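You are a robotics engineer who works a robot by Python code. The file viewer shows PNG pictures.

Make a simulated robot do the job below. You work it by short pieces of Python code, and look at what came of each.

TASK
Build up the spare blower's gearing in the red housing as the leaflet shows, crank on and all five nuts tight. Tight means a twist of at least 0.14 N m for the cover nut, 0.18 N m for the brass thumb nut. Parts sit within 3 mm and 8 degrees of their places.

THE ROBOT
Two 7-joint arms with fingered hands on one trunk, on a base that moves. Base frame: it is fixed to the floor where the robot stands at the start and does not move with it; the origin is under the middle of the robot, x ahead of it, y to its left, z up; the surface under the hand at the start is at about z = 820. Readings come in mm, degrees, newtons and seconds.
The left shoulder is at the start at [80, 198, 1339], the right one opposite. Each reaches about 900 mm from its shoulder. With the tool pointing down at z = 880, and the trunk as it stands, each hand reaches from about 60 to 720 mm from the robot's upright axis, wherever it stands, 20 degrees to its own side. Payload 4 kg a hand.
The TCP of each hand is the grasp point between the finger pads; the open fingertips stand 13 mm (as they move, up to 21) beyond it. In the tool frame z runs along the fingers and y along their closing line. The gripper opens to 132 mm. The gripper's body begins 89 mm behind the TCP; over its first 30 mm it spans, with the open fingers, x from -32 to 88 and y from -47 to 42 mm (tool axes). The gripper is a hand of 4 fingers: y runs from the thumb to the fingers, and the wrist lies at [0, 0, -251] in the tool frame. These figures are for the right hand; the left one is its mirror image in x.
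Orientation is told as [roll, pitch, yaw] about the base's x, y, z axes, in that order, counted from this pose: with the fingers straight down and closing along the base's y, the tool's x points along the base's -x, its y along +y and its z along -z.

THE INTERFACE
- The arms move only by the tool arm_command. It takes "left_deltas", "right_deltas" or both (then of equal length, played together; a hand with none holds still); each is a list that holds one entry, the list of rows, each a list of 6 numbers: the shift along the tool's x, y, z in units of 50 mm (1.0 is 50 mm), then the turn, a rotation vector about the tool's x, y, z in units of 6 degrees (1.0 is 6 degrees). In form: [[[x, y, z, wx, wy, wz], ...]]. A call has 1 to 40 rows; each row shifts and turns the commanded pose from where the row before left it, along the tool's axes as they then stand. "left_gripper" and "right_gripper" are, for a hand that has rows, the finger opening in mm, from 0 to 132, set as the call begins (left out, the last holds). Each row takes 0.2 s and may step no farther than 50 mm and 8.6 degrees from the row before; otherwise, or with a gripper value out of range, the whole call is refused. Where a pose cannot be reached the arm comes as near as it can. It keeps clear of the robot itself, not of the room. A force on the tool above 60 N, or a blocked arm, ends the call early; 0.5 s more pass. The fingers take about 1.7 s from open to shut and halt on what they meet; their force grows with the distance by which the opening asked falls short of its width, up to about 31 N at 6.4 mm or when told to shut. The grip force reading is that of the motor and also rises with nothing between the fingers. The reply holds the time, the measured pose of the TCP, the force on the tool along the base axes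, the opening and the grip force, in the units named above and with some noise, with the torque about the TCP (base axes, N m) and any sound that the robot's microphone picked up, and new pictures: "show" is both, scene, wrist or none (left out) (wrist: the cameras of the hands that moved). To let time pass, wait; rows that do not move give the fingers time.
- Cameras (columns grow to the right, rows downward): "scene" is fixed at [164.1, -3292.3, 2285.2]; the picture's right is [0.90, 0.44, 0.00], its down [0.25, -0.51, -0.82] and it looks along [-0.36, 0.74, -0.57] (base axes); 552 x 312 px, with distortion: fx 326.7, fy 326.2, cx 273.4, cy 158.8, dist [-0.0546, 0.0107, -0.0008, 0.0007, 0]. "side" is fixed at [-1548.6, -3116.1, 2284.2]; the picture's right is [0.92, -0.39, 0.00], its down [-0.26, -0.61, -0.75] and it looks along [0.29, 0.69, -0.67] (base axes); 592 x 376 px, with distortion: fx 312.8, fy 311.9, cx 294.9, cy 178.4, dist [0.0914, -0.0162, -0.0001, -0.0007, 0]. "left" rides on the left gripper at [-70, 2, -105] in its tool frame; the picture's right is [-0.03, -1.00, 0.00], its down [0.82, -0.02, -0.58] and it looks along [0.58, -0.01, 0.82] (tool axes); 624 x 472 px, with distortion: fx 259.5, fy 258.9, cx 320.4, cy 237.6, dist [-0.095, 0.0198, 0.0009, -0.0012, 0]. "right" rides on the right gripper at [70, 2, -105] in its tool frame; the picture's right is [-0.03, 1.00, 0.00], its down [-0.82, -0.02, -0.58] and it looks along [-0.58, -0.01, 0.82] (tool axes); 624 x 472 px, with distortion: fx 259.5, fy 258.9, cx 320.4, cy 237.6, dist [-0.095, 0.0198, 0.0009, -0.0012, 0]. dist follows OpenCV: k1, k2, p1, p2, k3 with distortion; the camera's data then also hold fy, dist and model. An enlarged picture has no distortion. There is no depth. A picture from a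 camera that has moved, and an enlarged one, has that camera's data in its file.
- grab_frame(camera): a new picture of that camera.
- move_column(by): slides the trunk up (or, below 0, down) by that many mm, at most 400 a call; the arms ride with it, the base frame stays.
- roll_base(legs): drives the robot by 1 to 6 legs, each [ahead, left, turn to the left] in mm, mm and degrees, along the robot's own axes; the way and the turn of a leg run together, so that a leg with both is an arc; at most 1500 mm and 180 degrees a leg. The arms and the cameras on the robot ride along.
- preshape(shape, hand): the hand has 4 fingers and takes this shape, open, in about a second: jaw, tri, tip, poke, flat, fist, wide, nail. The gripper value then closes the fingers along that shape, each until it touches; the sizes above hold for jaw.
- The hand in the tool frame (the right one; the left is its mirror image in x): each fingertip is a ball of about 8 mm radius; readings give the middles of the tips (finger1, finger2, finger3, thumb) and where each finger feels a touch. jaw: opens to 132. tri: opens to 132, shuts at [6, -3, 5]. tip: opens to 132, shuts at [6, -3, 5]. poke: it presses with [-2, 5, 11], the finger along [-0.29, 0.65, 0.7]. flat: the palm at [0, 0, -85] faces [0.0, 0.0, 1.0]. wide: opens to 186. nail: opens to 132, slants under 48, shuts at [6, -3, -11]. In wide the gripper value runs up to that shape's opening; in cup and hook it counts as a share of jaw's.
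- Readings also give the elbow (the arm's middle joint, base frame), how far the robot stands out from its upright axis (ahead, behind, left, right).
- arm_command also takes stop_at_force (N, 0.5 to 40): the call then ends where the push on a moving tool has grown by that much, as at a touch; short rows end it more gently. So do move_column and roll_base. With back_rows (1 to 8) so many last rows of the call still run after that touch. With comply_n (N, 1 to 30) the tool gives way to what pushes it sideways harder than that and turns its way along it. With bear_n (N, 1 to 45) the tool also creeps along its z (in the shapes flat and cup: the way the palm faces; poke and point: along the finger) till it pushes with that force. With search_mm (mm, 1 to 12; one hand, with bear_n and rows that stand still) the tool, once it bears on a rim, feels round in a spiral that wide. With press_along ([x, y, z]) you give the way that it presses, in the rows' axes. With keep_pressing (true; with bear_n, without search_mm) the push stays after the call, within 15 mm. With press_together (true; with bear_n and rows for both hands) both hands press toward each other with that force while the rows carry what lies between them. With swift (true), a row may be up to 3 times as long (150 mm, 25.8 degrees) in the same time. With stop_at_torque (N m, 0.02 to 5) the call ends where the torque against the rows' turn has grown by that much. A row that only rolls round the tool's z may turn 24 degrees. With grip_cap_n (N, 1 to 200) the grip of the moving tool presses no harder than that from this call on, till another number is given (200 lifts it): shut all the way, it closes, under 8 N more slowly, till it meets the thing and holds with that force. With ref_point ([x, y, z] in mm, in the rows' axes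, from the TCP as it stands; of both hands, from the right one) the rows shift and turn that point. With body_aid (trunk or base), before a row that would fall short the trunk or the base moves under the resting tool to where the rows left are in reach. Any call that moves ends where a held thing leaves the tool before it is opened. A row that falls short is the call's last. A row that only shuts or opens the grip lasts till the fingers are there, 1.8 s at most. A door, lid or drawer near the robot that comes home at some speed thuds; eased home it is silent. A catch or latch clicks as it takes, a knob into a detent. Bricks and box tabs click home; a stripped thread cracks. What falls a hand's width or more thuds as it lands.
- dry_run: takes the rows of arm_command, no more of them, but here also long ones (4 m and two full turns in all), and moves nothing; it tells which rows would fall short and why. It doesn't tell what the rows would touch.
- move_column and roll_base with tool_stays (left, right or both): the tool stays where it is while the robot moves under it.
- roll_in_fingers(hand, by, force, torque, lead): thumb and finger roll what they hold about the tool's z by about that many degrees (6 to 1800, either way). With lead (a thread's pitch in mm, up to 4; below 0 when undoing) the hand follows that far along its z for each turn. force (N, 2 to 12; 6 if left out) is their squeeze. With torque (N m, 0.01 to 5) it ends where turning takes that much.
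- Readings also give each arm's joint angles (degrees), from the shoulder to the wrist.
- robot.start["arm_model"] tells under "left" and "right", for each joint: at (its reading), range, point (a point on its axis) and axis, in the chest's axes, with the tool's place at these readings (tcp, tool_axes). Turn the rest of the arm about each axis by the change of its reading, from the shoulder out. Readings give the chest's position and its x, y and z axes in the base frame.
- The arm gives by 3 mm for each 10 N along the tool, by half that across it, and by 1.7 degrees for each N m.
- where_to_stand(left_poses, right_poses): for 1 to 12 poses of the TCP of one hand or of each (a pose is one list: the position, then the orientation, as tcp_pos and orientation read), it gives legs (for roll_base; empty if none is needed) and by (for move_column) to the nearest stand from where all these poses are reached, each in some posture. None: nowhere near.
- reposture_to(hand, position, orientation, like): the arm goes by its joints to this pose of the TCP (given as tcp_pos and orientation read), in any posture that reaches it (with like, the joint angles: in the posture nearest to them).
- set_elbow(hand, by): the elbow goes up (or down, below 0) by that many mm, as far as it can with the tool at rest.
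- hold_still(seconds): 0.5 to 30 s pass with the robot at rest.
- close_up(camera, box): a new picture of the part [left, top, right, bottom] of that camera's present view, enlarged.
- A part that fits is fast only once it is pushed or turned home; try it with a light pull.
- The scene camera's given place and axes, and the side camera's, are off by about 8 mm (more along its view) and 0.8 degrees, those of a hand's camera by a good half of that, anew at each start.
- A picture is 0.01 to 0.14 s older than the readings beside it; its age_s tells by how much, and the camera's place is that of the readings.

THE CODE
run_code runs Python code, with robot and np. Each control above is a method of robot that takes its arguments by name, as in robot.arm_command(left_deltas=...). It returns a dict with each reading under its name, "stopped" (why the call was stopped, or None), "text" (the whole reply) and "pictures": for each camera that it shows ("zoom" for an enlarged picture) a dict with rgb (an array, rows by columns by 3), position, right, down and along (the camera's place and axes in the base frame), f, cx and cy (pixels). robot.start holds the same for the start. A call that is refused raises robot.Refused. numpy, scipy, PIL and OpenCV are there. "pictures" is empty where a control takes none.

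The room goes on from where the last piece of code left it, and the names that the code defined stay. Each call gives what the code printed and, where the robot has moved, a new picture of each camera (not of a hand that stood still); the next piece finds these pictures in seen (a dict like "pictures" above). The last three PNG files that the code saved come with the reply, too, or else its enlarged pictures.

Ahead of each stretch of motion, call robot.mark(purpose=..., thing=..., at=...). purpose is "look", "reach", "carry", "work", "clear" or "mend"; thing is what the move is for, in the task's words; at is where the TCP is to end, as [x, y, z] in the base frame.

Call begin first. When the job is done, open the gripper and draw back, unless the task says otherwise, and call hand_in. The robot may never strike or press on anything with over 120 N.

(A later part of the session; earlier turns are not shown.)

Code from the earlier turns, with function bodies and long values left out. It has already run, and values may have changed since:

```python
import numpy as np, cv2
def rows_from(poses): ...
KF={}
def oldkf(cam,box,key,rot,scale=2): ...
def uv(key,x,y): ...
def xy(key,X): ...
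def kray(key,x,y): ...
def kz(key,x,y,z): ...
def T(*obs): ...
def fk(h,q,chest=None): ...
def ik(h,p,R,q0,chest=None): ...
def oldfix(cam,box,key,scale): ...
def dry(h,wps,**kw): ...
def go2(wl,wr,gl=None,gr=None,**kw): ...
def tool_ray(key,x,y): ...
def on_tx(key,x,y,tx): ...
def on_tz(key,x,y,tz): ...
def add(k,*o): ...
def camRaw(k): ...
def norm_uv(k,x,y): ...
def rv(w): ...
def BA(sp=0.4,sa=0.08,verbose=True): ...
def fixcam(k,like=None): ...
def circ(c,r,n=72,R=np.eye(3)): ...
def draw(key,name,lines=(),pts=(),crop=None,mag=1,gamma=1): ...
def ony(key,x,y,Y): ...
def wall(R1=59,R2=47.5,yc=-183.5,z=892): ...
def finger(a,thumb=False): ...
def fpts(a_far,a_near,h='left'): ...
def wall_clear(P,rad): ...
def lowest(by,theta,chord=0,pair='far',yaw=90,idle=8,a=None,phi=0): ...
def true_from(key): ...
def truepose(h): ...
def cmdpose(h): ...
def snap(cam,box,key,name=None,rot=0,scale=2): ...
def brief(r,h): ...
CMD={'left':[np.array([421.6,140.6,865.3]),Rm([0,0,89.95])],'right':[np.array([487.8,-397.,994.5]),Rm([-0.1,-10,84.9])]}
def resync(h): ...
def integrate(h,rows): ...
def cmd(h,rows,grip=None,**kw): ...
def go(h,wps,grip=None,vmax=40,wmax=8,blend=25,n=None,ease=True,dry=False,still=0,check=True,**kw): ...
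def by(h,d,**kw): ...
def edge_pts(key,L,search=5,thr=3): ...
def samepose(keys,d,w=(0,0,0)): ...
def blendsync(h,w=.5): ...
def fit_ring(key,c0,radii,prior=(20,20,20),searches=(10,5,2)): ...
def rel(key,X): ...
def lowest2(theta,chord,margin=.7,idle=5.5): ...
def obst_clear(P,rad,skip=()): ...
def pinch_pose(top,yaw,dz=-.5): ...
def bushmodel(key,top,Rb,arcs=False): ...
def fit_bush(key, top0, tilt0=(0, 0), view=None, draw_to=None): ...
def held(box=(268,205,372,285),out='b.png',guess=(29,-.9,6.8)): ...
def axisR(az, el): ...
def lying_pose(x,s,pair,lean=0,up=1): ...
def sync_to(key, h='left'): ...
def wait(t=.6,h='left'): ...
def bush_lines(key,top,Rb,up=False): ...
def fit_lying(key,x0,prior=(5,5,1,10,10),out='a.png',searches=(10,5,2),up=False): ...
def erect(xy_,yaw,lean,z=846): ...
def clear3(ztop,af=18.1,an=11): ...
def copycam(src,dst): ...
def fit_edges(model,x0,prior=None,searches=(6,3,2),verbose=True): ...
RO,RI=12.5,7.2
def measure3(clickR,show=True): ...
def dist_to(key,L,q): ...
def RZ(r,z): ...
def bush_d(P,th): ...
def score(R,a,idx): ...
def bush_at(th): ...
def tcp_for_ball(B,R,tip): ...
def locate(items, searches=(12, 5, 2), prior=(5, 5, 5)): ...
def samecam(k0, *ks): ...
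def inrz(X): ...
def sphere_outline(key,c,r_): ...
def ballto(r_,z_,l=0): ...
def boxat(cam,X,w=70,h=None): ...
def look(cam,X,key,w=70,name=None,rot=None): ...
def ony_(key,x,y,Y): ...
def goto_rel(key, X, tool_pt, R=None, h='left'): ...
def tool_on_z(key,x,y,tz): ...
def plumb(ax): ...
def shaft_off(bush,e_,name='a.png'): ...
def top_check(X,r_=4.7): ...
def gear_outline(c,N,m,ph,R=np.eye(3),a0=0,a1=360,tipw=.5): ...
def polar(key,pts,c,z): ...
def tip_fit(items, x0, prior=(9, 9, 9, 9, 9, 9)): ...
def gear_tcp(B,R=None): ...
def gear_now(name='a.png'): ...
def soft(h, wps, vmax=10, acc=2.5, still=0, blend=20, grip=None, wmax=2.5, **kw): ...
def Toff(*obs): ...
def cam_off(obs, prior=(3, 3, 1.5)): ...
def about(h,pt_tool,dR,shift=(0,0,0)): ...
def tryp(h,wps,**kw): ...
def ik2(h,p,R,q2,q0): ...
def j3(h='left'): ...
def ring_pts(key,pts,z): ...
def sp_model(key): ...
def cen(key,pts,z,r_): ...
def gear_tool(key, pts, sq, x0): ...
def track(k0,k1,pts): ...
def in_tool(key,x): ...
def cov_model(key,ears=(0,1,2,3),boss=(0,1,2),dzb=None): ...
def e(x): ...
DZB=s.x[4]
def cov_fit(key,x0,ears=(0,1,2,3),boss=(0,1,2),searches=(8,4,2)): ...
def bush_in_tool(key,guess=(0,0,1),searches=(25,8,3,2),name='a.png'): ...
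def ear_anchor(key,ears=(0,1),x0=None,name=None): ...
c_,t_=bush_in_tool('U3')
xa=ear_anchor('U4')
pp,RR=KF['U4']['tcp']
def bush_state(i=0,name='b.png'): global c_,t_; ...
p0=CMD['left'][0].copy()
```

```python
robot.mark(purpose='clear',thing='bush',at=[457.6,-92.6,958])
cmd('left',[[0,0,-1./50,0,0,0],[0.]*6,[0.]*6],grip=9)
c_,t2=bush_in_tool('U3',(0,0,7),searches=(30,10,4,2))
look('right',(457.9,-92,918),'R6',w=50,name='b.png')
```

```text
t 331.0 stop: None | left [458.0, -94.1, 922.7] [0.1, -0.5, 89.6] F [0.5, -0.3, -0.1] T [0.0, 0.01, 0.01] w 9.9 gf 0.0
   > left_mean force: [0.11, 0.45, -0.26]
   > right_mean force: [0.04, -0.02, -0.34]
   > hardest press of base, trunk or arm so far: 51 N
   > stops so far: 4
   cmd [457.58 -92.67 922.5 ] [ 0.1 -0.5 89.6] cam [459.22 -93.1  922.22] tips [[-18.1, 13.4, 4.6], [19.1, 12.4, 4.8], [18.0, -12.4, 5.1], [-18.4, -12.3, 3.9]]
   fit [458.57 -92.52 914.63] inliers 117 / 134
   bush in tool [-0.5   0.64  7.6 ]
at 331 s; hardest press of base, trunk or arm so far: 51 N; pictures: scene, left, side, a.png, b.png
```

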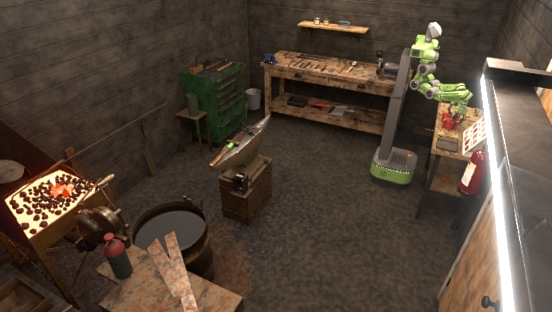

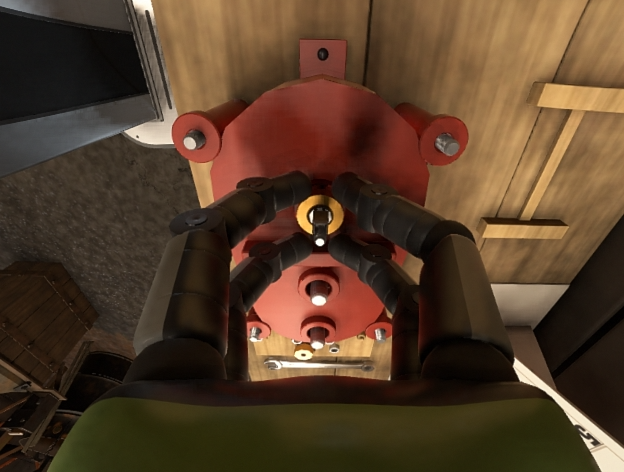

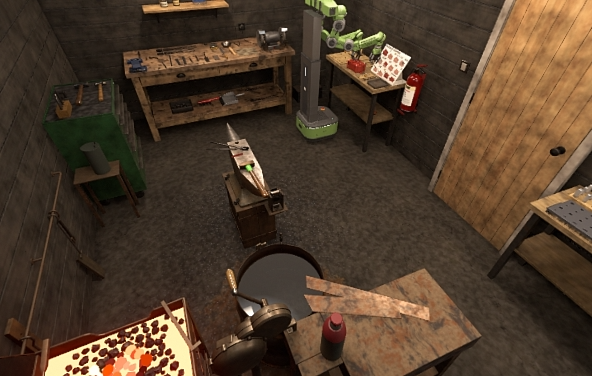

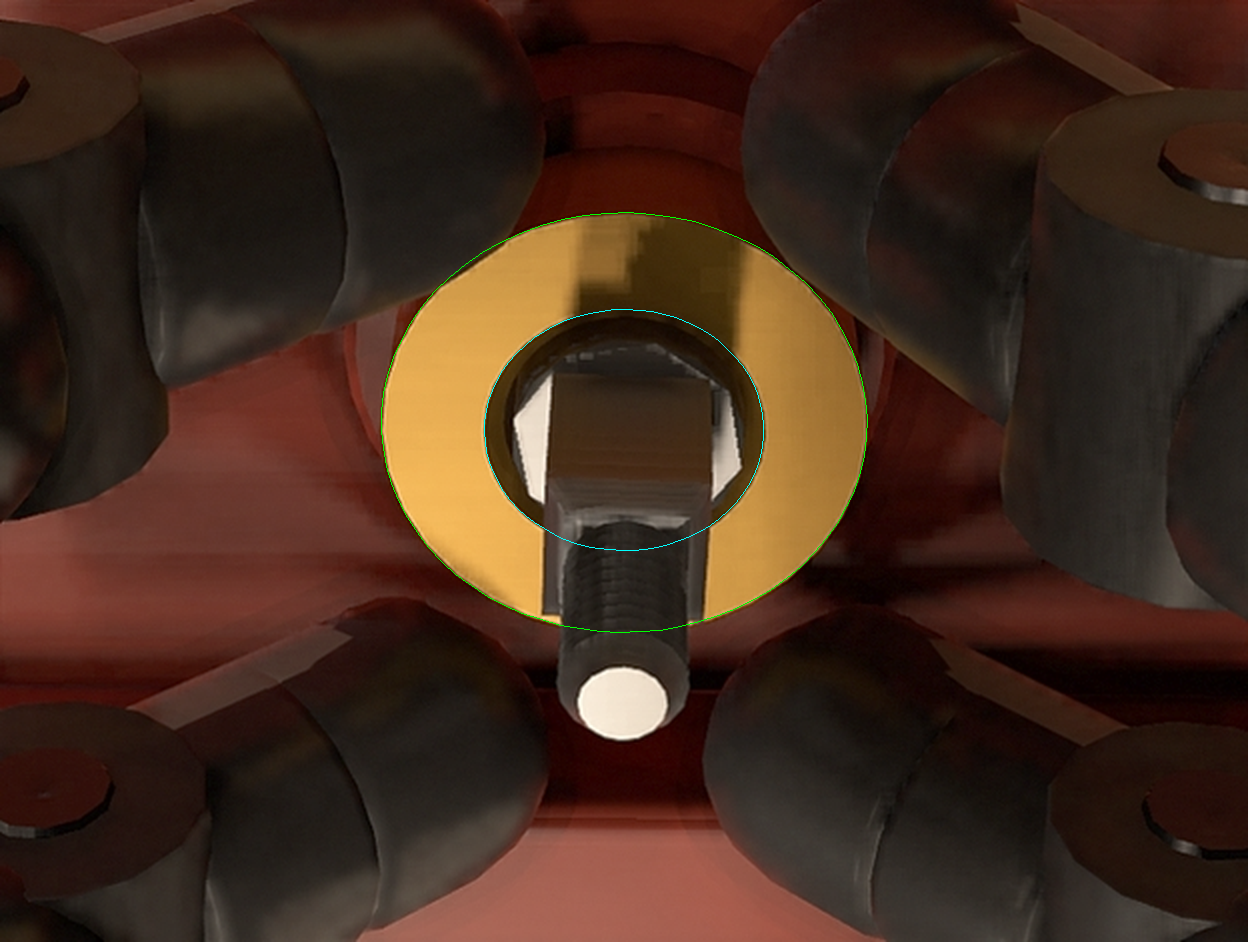

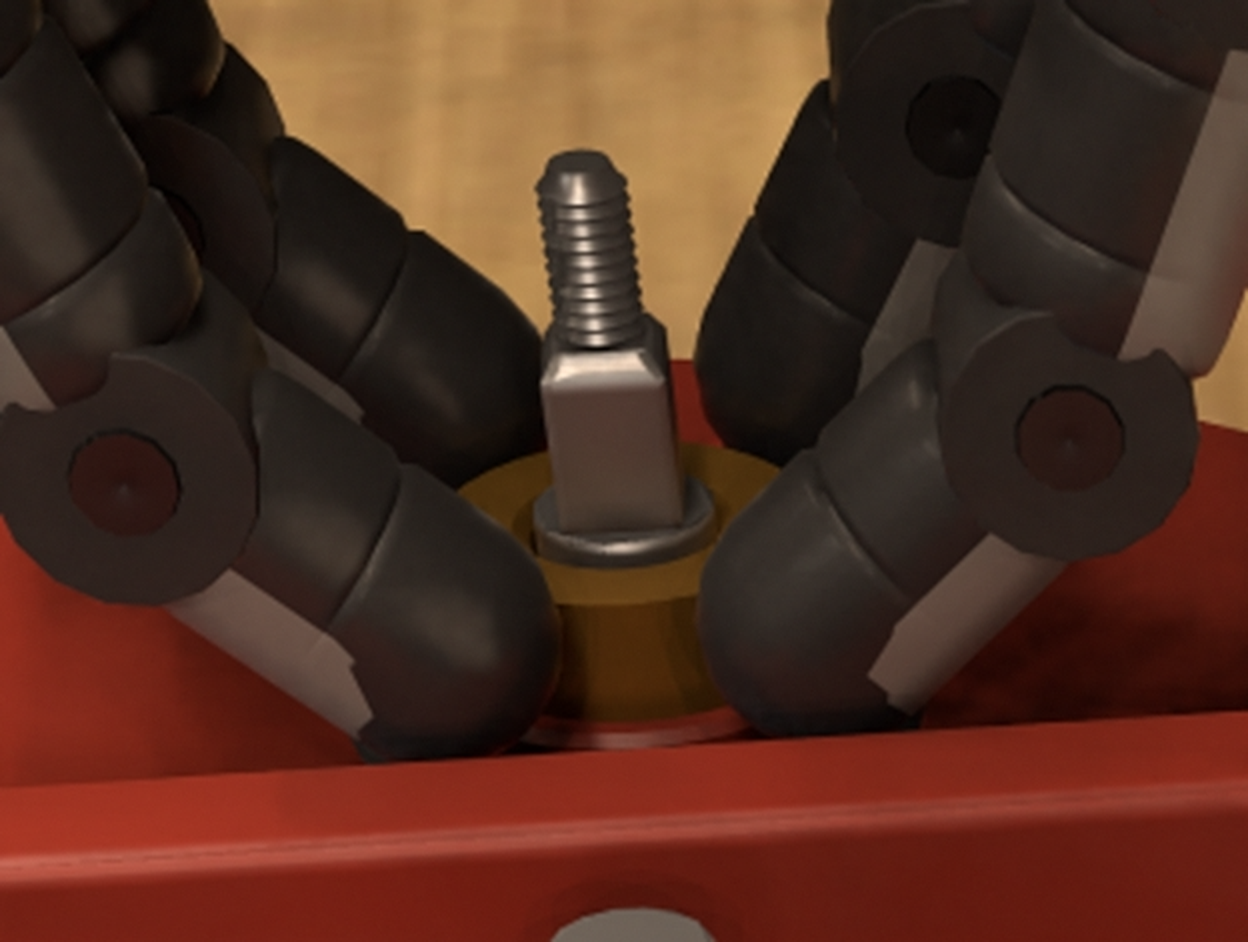

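```python
robot.mark(purpose='reach',thing='bush',at=[584,334,870])
W=[((457.6,-92.6,964),[0,0,90]),((520,20,968),None),((582,310,915),None),((583.5,333.5,873),None)]
go('left',W,grip=14,vmax=42,blend=18,still=2);print(j3())
look('left',(584,334,845),'U1',w=70,name='c.png')
cu=fit_ring('U1',np.array([584,334,848]),(RO,RI),prior=(8,8,1),searches=(60,25,10,3,2));pp,RR=KF['U1']['tcp'];print(RR.T@(cu-pp))
draw('U1','c.png',[circ(cu,RO),circ(cu,RI)])
look('right',(457.9,-130,912),'R6',w=80,name='b.png')
```

```text
t 335.3 stop: None | left [584.6, 332.1, 870.9] [-0.1, 0.2, 90.2] F [1.1, -0.6, -0.7] T [0.01, -0.01, 0.01] w 15.6 gf 0.1
   > left_mean force: [0.17, 0.19, -0.21]
   > right_mean force: [-0.17, -0.11, 0.11]
   > hardest press of base, trunk or arm so far: 51 N
   > stops so far: 4
   cmd [583.5 333.5 873. ] [ 0.  0. 90.] cam [583.39 332.45 870.78] tips [[-17.9, 14.8, 4.7], [18.3, 15.0, 5.5], [18.4, -14.5, 5.1], [-19.5, -14.8, 5.1]]
[ 143.  181. 1179.]
   fit [584.94 338.23 848.28] inliers 78 / 121
[-5.79 -1.56 22.5 ]
at 335 s; hardest press of base, trunk or arm so far: 51 N; pictures: scene, left, side, c.png, b.png
```

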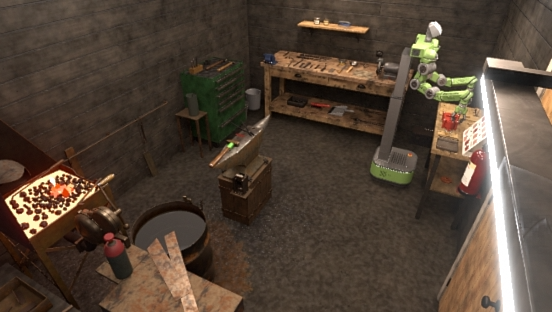

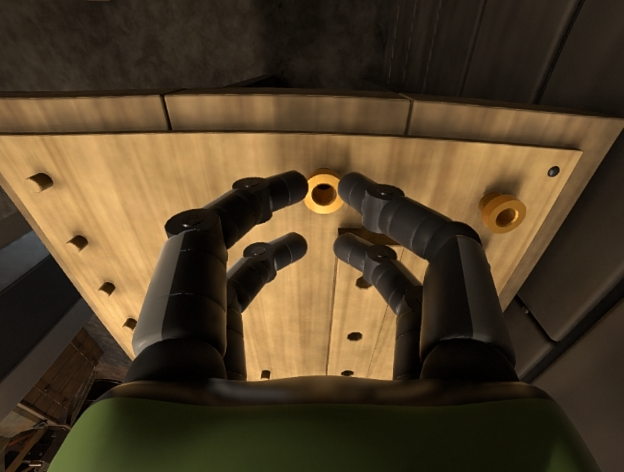

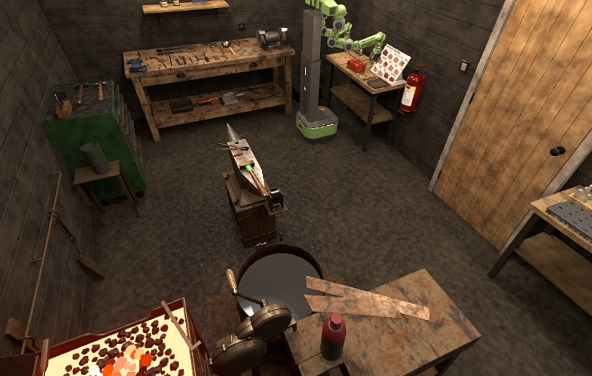

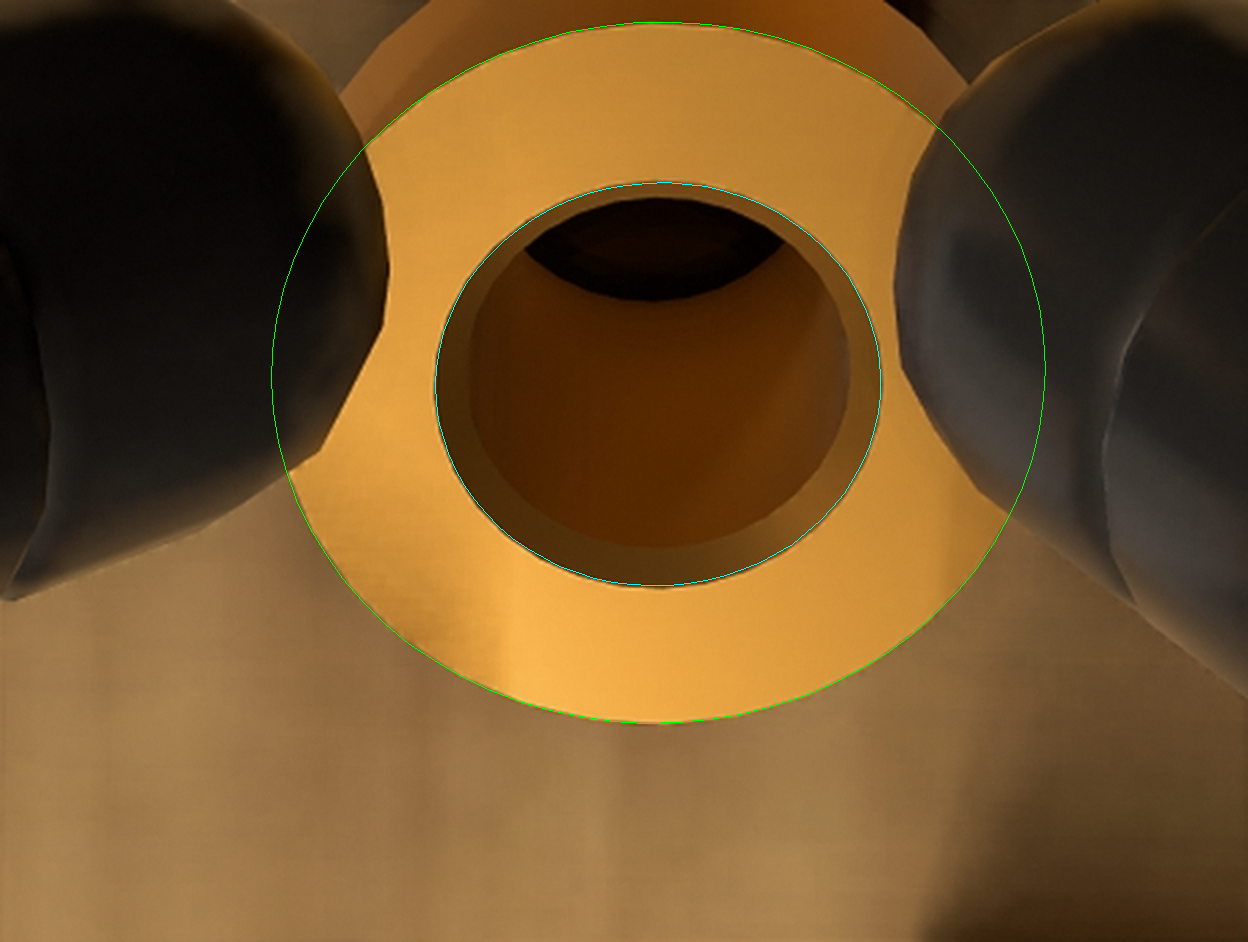

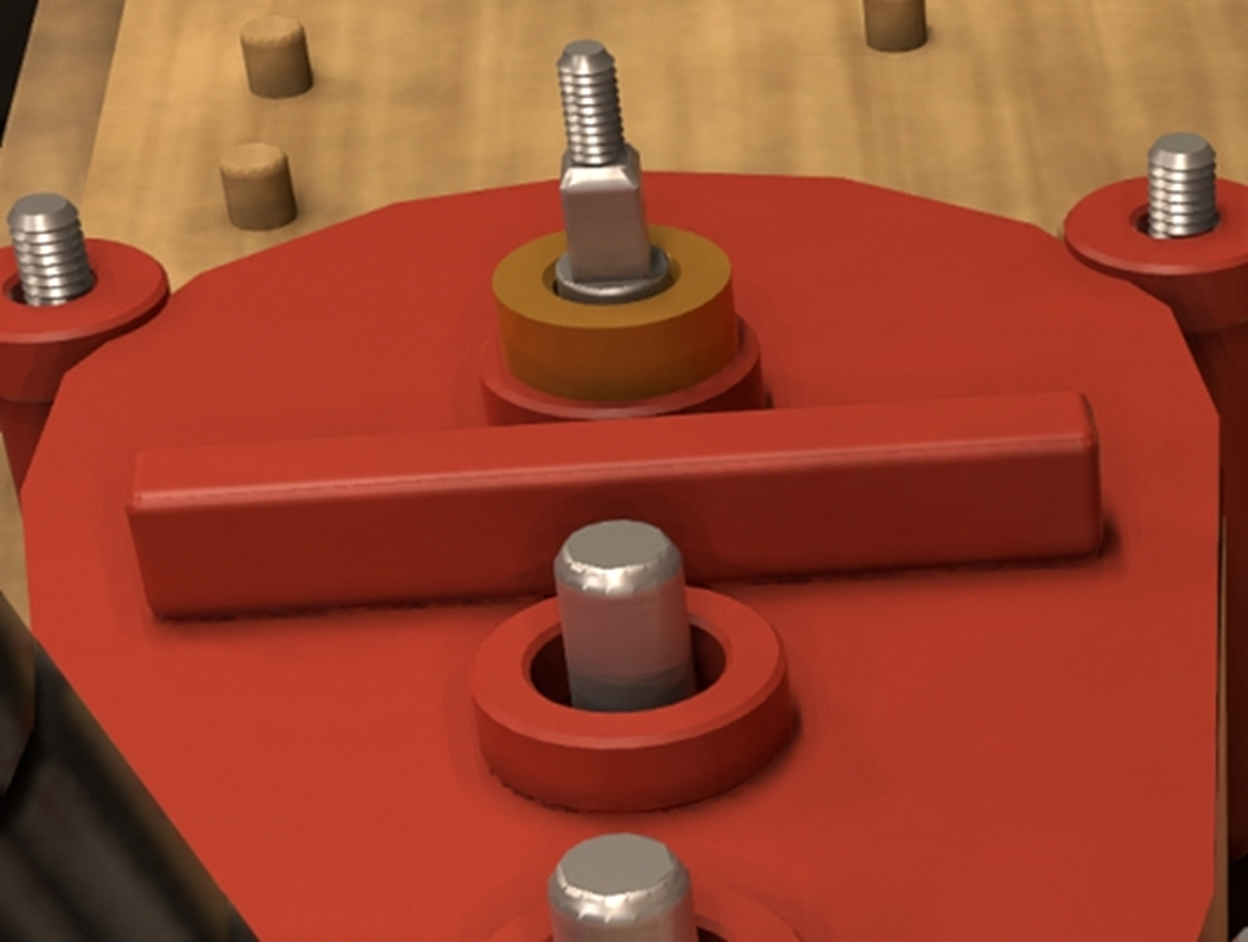

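```python
look('left',(702,329,845),'U5',w=70)
cD=fit_ring('U5',np.array([702,332,848.3]),(RO,RI),prior=(8,8,.05),searches=(80,30,10,3));draw('U5','b.png',[circ(cD,RO),circ(cD,RI)])
tgt=goto_rel('U1',cu,(0.2,0.2,0.8));print(tgt)
go('left',[(tgt+[0,0,12],None),(tgt,None)],vmax=7,grip=12,blend=3,stop_at_force=3,still=2)
c_,t_=bush_in_tool('U2')
```

```text
fit [704.16 331.46 848.3 ] inliers 13 / 30
[585.26 339.48 851.3 ]
t 337.0 stop: None | left [585.3, 338.0, 850.0] [-0.1, 0.2, 90.2] F [0.6, -0.3, 0.1] T [0.0, 0.01, -0.02] w 12.4 gf 0.0
   > left_mean force: [0.02, -0.23, -0.08]
   > right_mean force: [0.74, -0.11, 0.1]
   > hardest press of base, trunk or arm so far: 51 N
   > stops so far: 4
   cmd [585.26 339.48 851.3 ] [ 0.  0. 90.] cam [585.34 337.67 850.17] tips [[-18.1, 14.0, 5.5], [18.6, 14.2, 4.9], [17.8, -13.4, 5.3], [-19.1, -13.8, 5.4]]
   fit [584.7  337.72 848.63] inliers 133 / 145
   bush in tool [-0.06  0.64  1.55]
at 337 s; hardest press of base, trunk or arm so far: 51 N; pictures: scene, left, side, b.png, a.png
```

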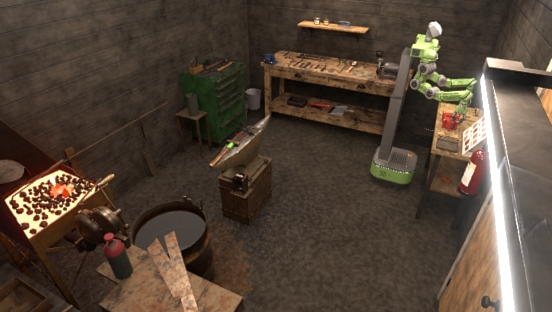

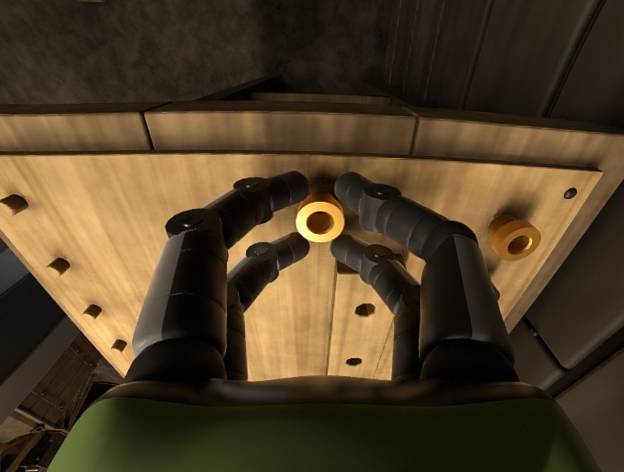

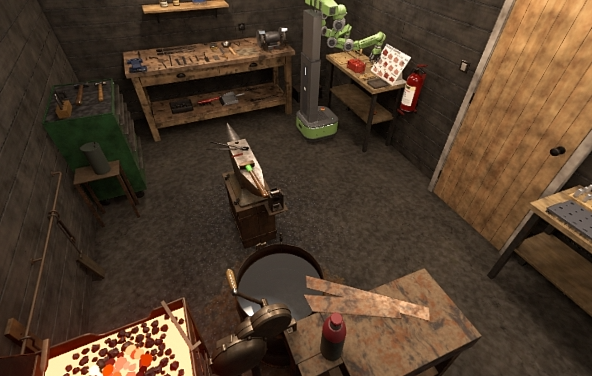

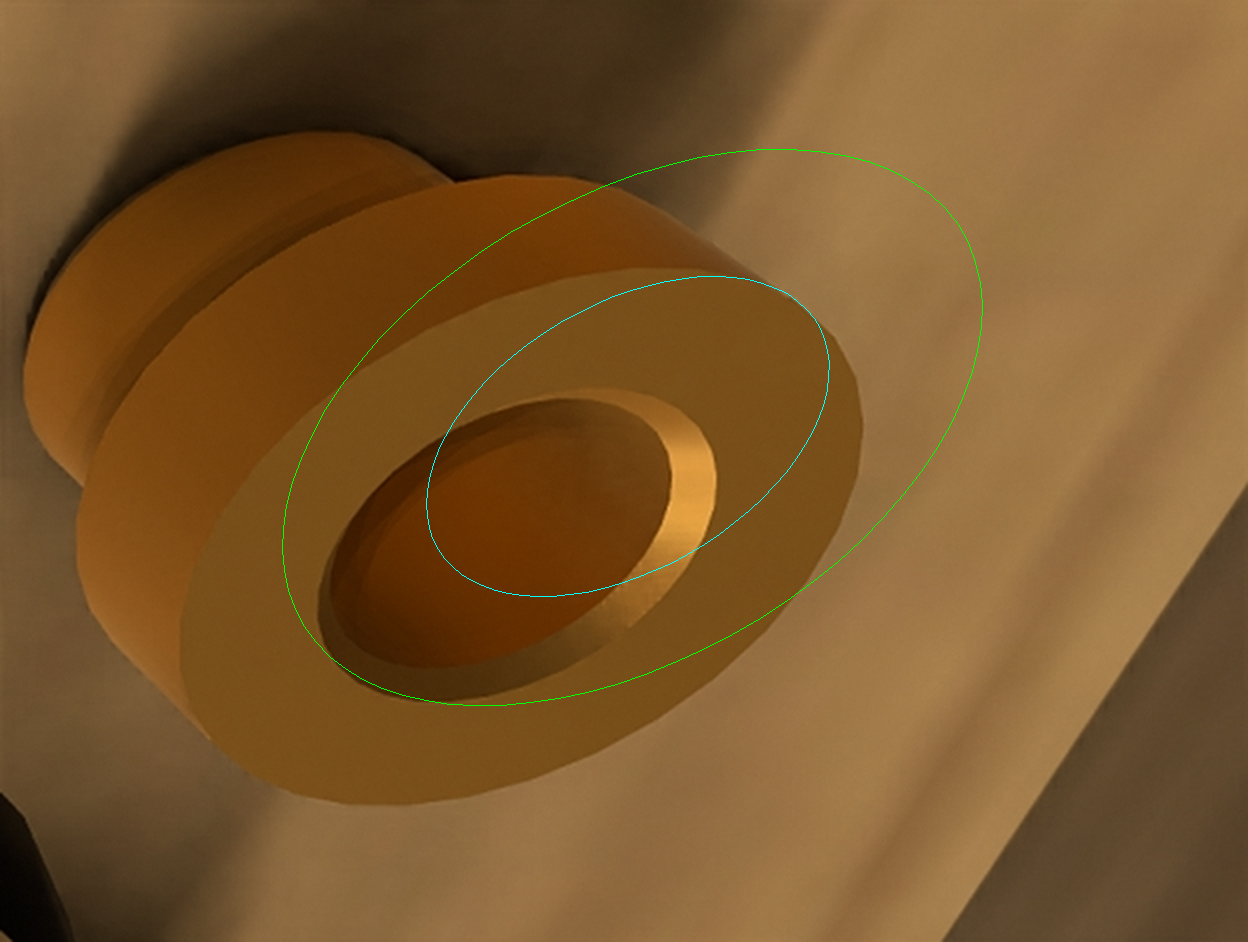

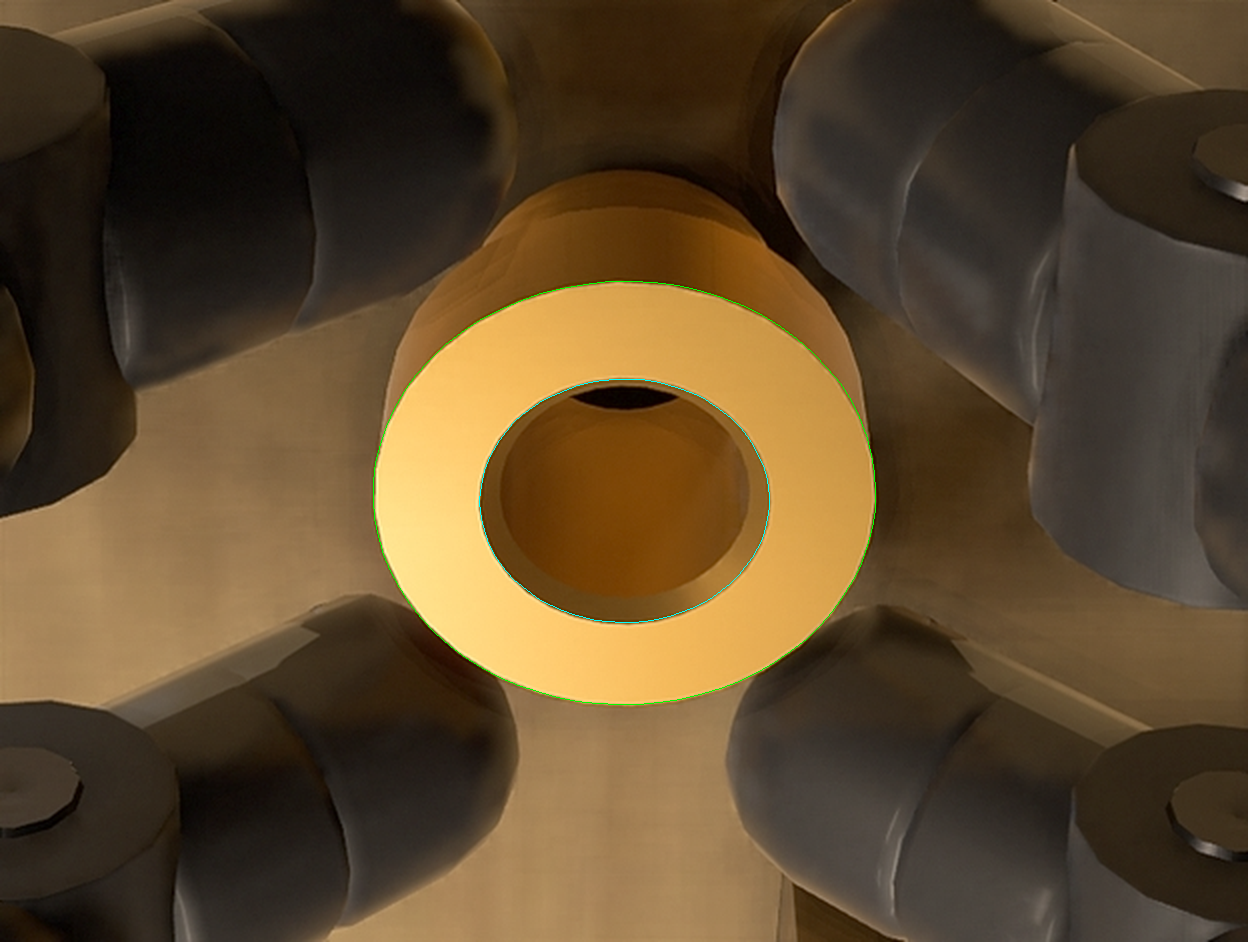

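```python
cD=kz('U5',517,545,848.3);print('third bush',cD)
cmd('left',[[0,0,.8/50,0,0,0]]+[[0.]*6]*6,grip=0,grip_cap_n=10)
c_,t_=bush_in_tool('U2',(0.4,.2,.2))
assert np.abs(t_-[0.3,.2,.3]).max()<1.2
robot.mark(purpose='carry',thing='bush',at=[458,-157.7,921])
W=[(CMD['left'][0]+[0,0,35],None),((560,230,915),None),((490,-70,972),None),((459,-150,968),None),((457,-157.6,942.5),None)]
soft('left',W,vmax=32,acc=6,blend=18,still=2)
d=bush_state(1)
snap('left',[160,30,480,300],'U6','c.png')
```

```text
third bush [702.16 326.62 848.3 ]
t 339.0 stop: None | left [585.3, 339.4, 848.8] [-0.1, 0.2, 90.2] F [-0.5, 0.5, -0.2] T [-0.02, -0.04, -0.03] w 0.0 gf 10.0
   > left_mean force: [0.12, 0.17, -0.08]
   > right_mean force: [0.1, 0.02, -0.23]
   > hardest press of base, trunk or arm so far: 51 N
   > stops so far: 4
   cmd [585.26 339.48 850.5 ] [ 0.  0. 90.] cam [585.48 340.43 849.21] tips [[-17.8, 6.8, 5.5], [18.8, 6.0, 4.4], [18.3, -5.0, 4.8], [-19.2, -4.3, 5.4]]
   fit [584.85 340.19 848.98] inliers 107 / 128
   bush in tool [0.23 0.63 0.23]
t 344.7 stop: None | left [458.4, -159.3, 942.3] [-0.1, 0.2, 90.2] F [-0.4, 0.9, 0.4] T [0.0, 0.0, 0.0] w 0.0 gf 10.1
   > left_mean force: [0.29, -0.23, -0.43]
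   > right_mean force: [0.29, -0.16, 0.01]
   > hardest press of base, trunk or arm so far: 51 N
   > stops so far: 4
   cmd [ 457.  -157.6  942.5] [ 0.  0. 90.] cam [ 458.66 -157.64  941.51] tips [[-17.8, 6.8, 5.5], [18.8, 6.0, 4.4], [18.3, -5.0, 4.8], [-19.2, -4.3, 5.4]]
   fit [ 458.17 -157.86  941.24] inliers 112 / 128
   bush in tool [0.21 0.49 0.27]
   fit [458.53 -92.89 897.8    0.     0.     0.29] inliers 36 / 48
   bush bottom [ 458.2  -157.86  920.74] boss [ 458.86 -157.89  903.96] boss-bush [  0.66  -0.03 -16.78]
at 345 s; hardest press of base, trunk or arm so far: 51 N; pictures: scene, left, side, a.png, b.png, c.png
```

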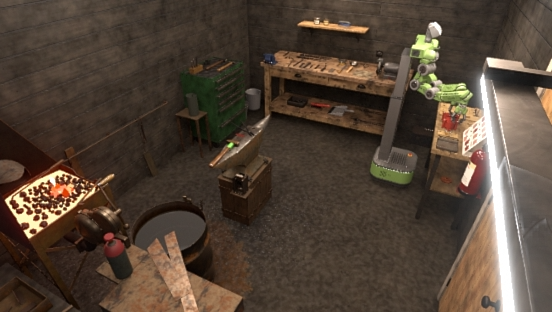

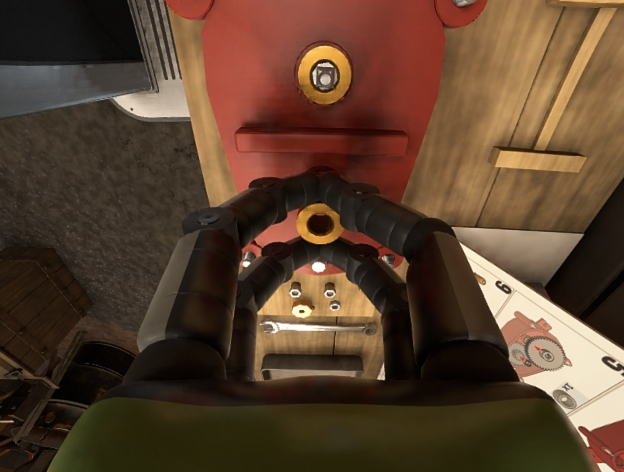

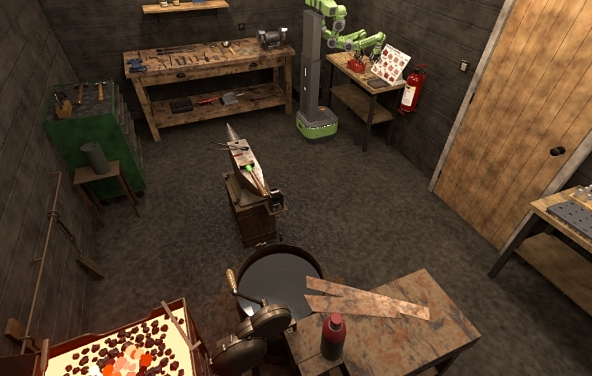

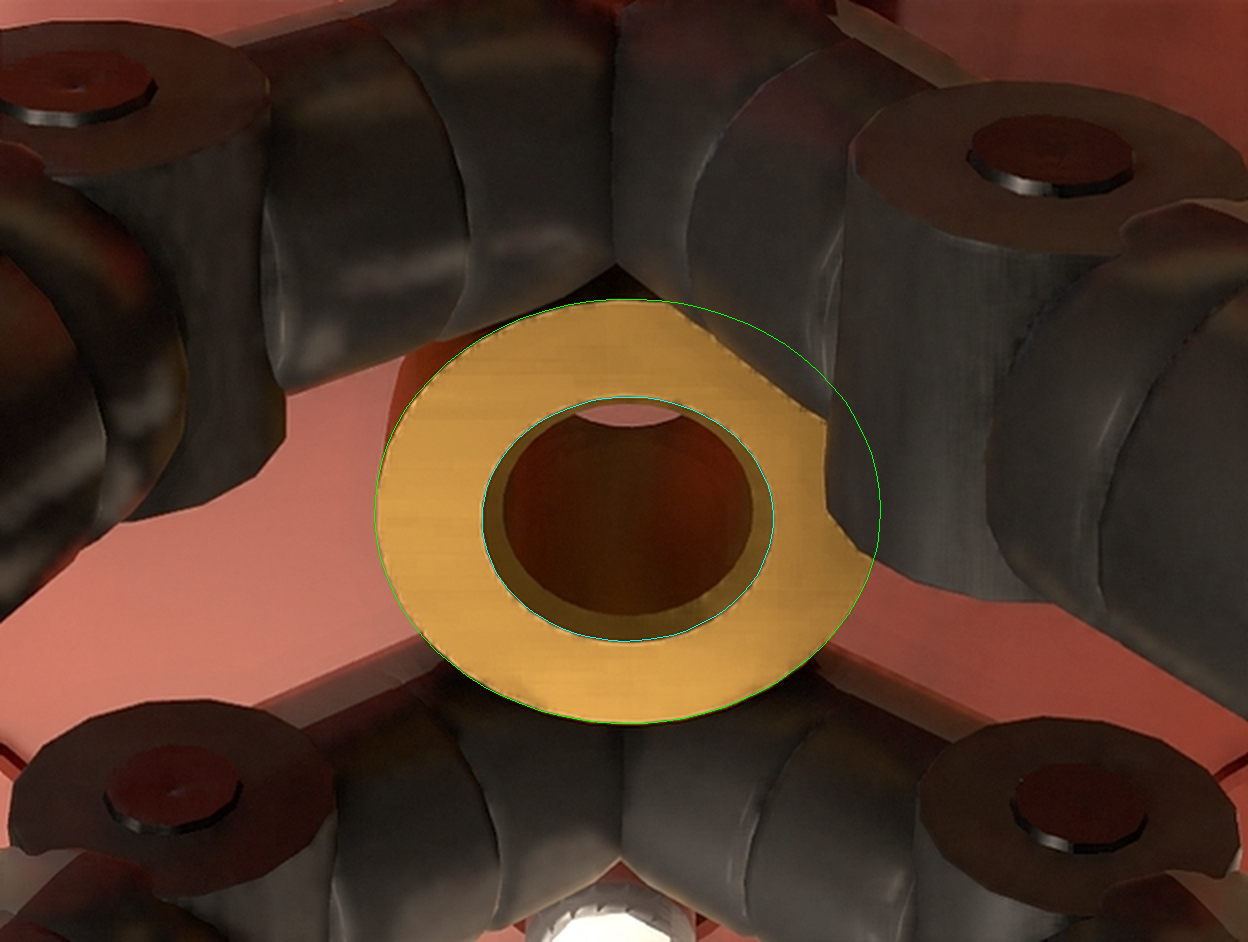

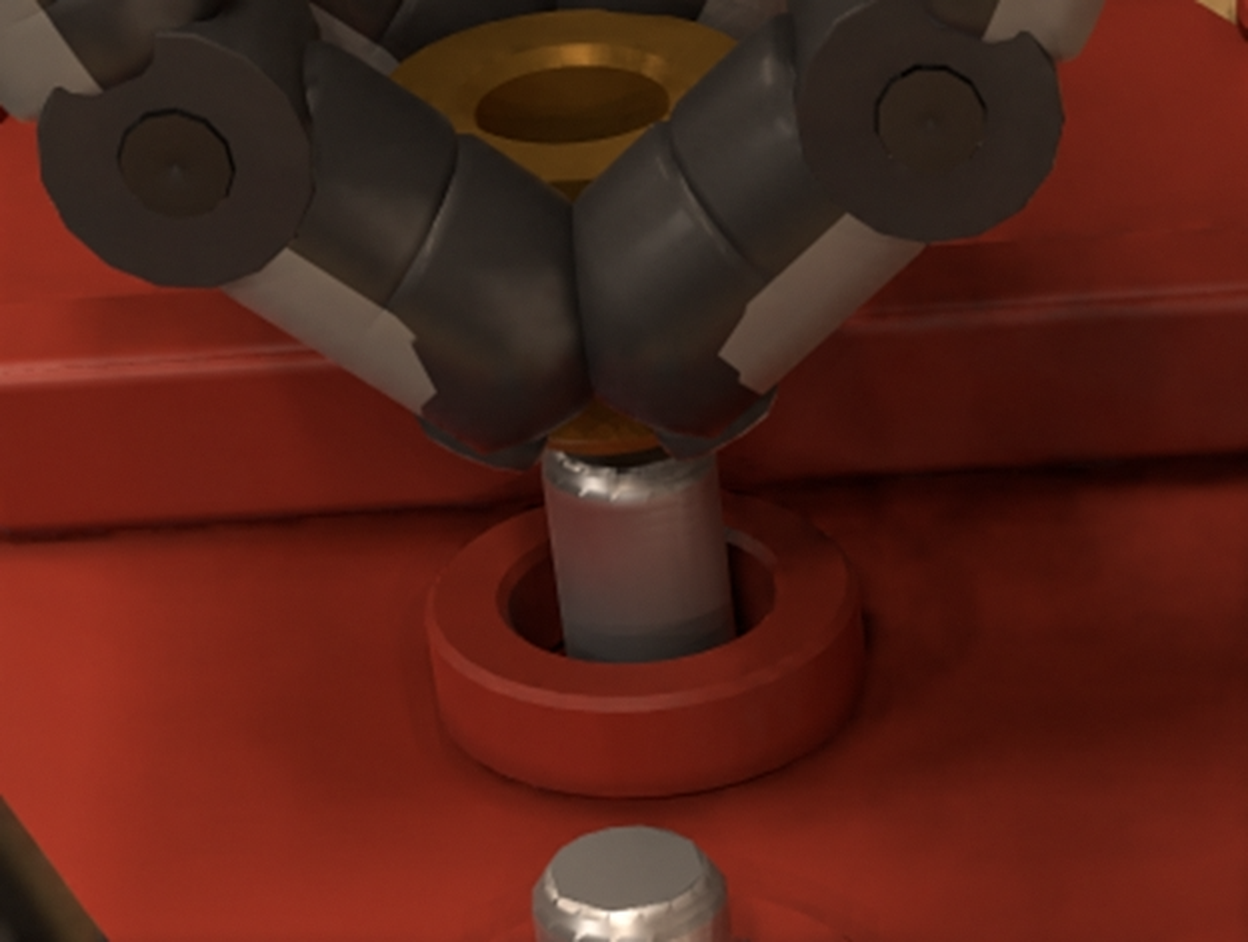

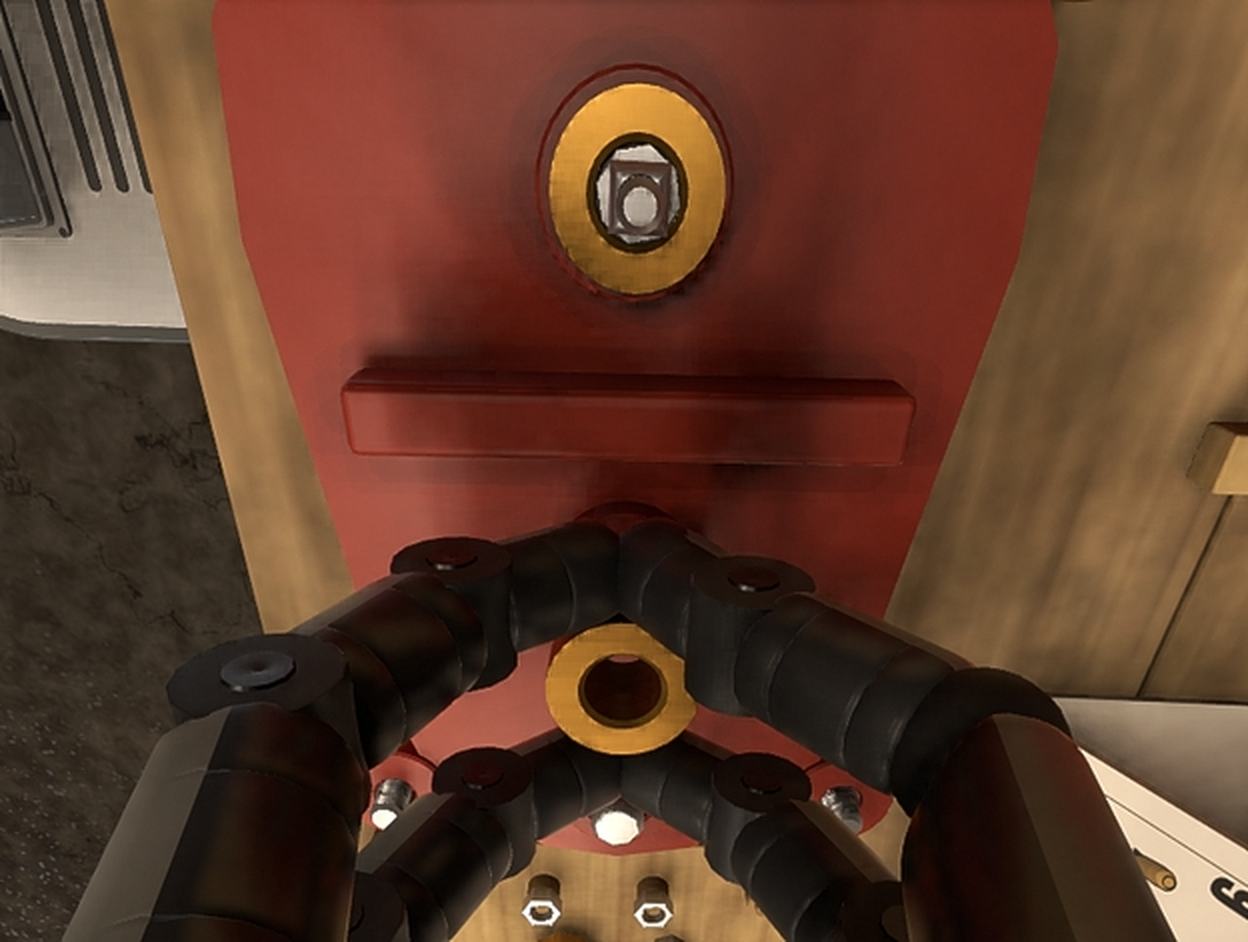

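```python
b1=fit_ring('U6',np.array([458.5,-92.7,914.6]),(RO,RI),prior=(5,5,.5),searches=(10,4,2));pp,RR=KF['U6']['tcp']
print('boss2',b1+[0.3,-65,0],'bush bottom',pp+RR@(t_+[0,0,20.5]))
print('rc: bush top',ony_('R6',570,92,-157.7),'shaft',ony_('R6',630,462,-157.5),'boss',ony_('R6',640,590,-157.7))
print('CV8: shaft2-boss2',kz('CV8',603,697,917.1)-kz('CV8',603,673,907.1),'shaft3-boss3',kz('CV8',600,872,917.5)-kz('CV8',603,844,907.1))
```

```text
fit [458.59 -92.45 912.67] inliers 141 / 146
boss2 [ 458.89 -157.45  912.67] bush bottom [ 458.2  -157.86  920.74]
rc: bush top [ 457.79 -157.7   941.65] shaft [ 458.65 -157.5   915.54] boss [ 458.26 -157.7   906.02]
CV8: shaft2-boss2 [ 0.19 -0.11 10.  ] shaft3-boss3 [-0.58 -0.14 10.4 ]
at 345 s; hardest press of base, trunk or arm so far: 51 N; pictures: none, as the robot has not moved
```

```python
p0=CMD['left'][0].copy()
go('left',[(p0+[.6,.2,-2.5],None),(p0+[.5,.2,-20.5],None)],vmax=3.2,blend=1,stop_at_force=3)
c_,t_=bush_in_tool('U3',t_,searches=(12,5,2))
look('right',(457.9,-157,915),'R6',w=60,name='b.png')
```

```text
t 346.8 stop: None | left [459.6, -157.0, 923.0] [0.0, 0.1, 90.2] F [0.5, 1.0, 0.1] T [0.01, 0.0, 0.0] w 0.0 gf 10.0
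   > hardest press of base, trunk or arm so far: 51 N
   > stops so far: 4
   cmd [ 457.5 -157.4  922. ] [ 0.  0. 90.] cam [ 459.08 -155.83  922.18] tips [[-17.8, 6.8, 5.5], [18.8, 6.0, 4.4], [18.3, -5.0, 4.8], [-19.2, -4.3, 5.4]]
   fit [ 458.59 -156.83  920.85] inliers 76 / 112
   bush in tool [0.99 0.49 1.33]
at 347 s; hardest press of base, trunk or arm so far: 51 N; pictures: scene, left, side, a.png, b.png
```

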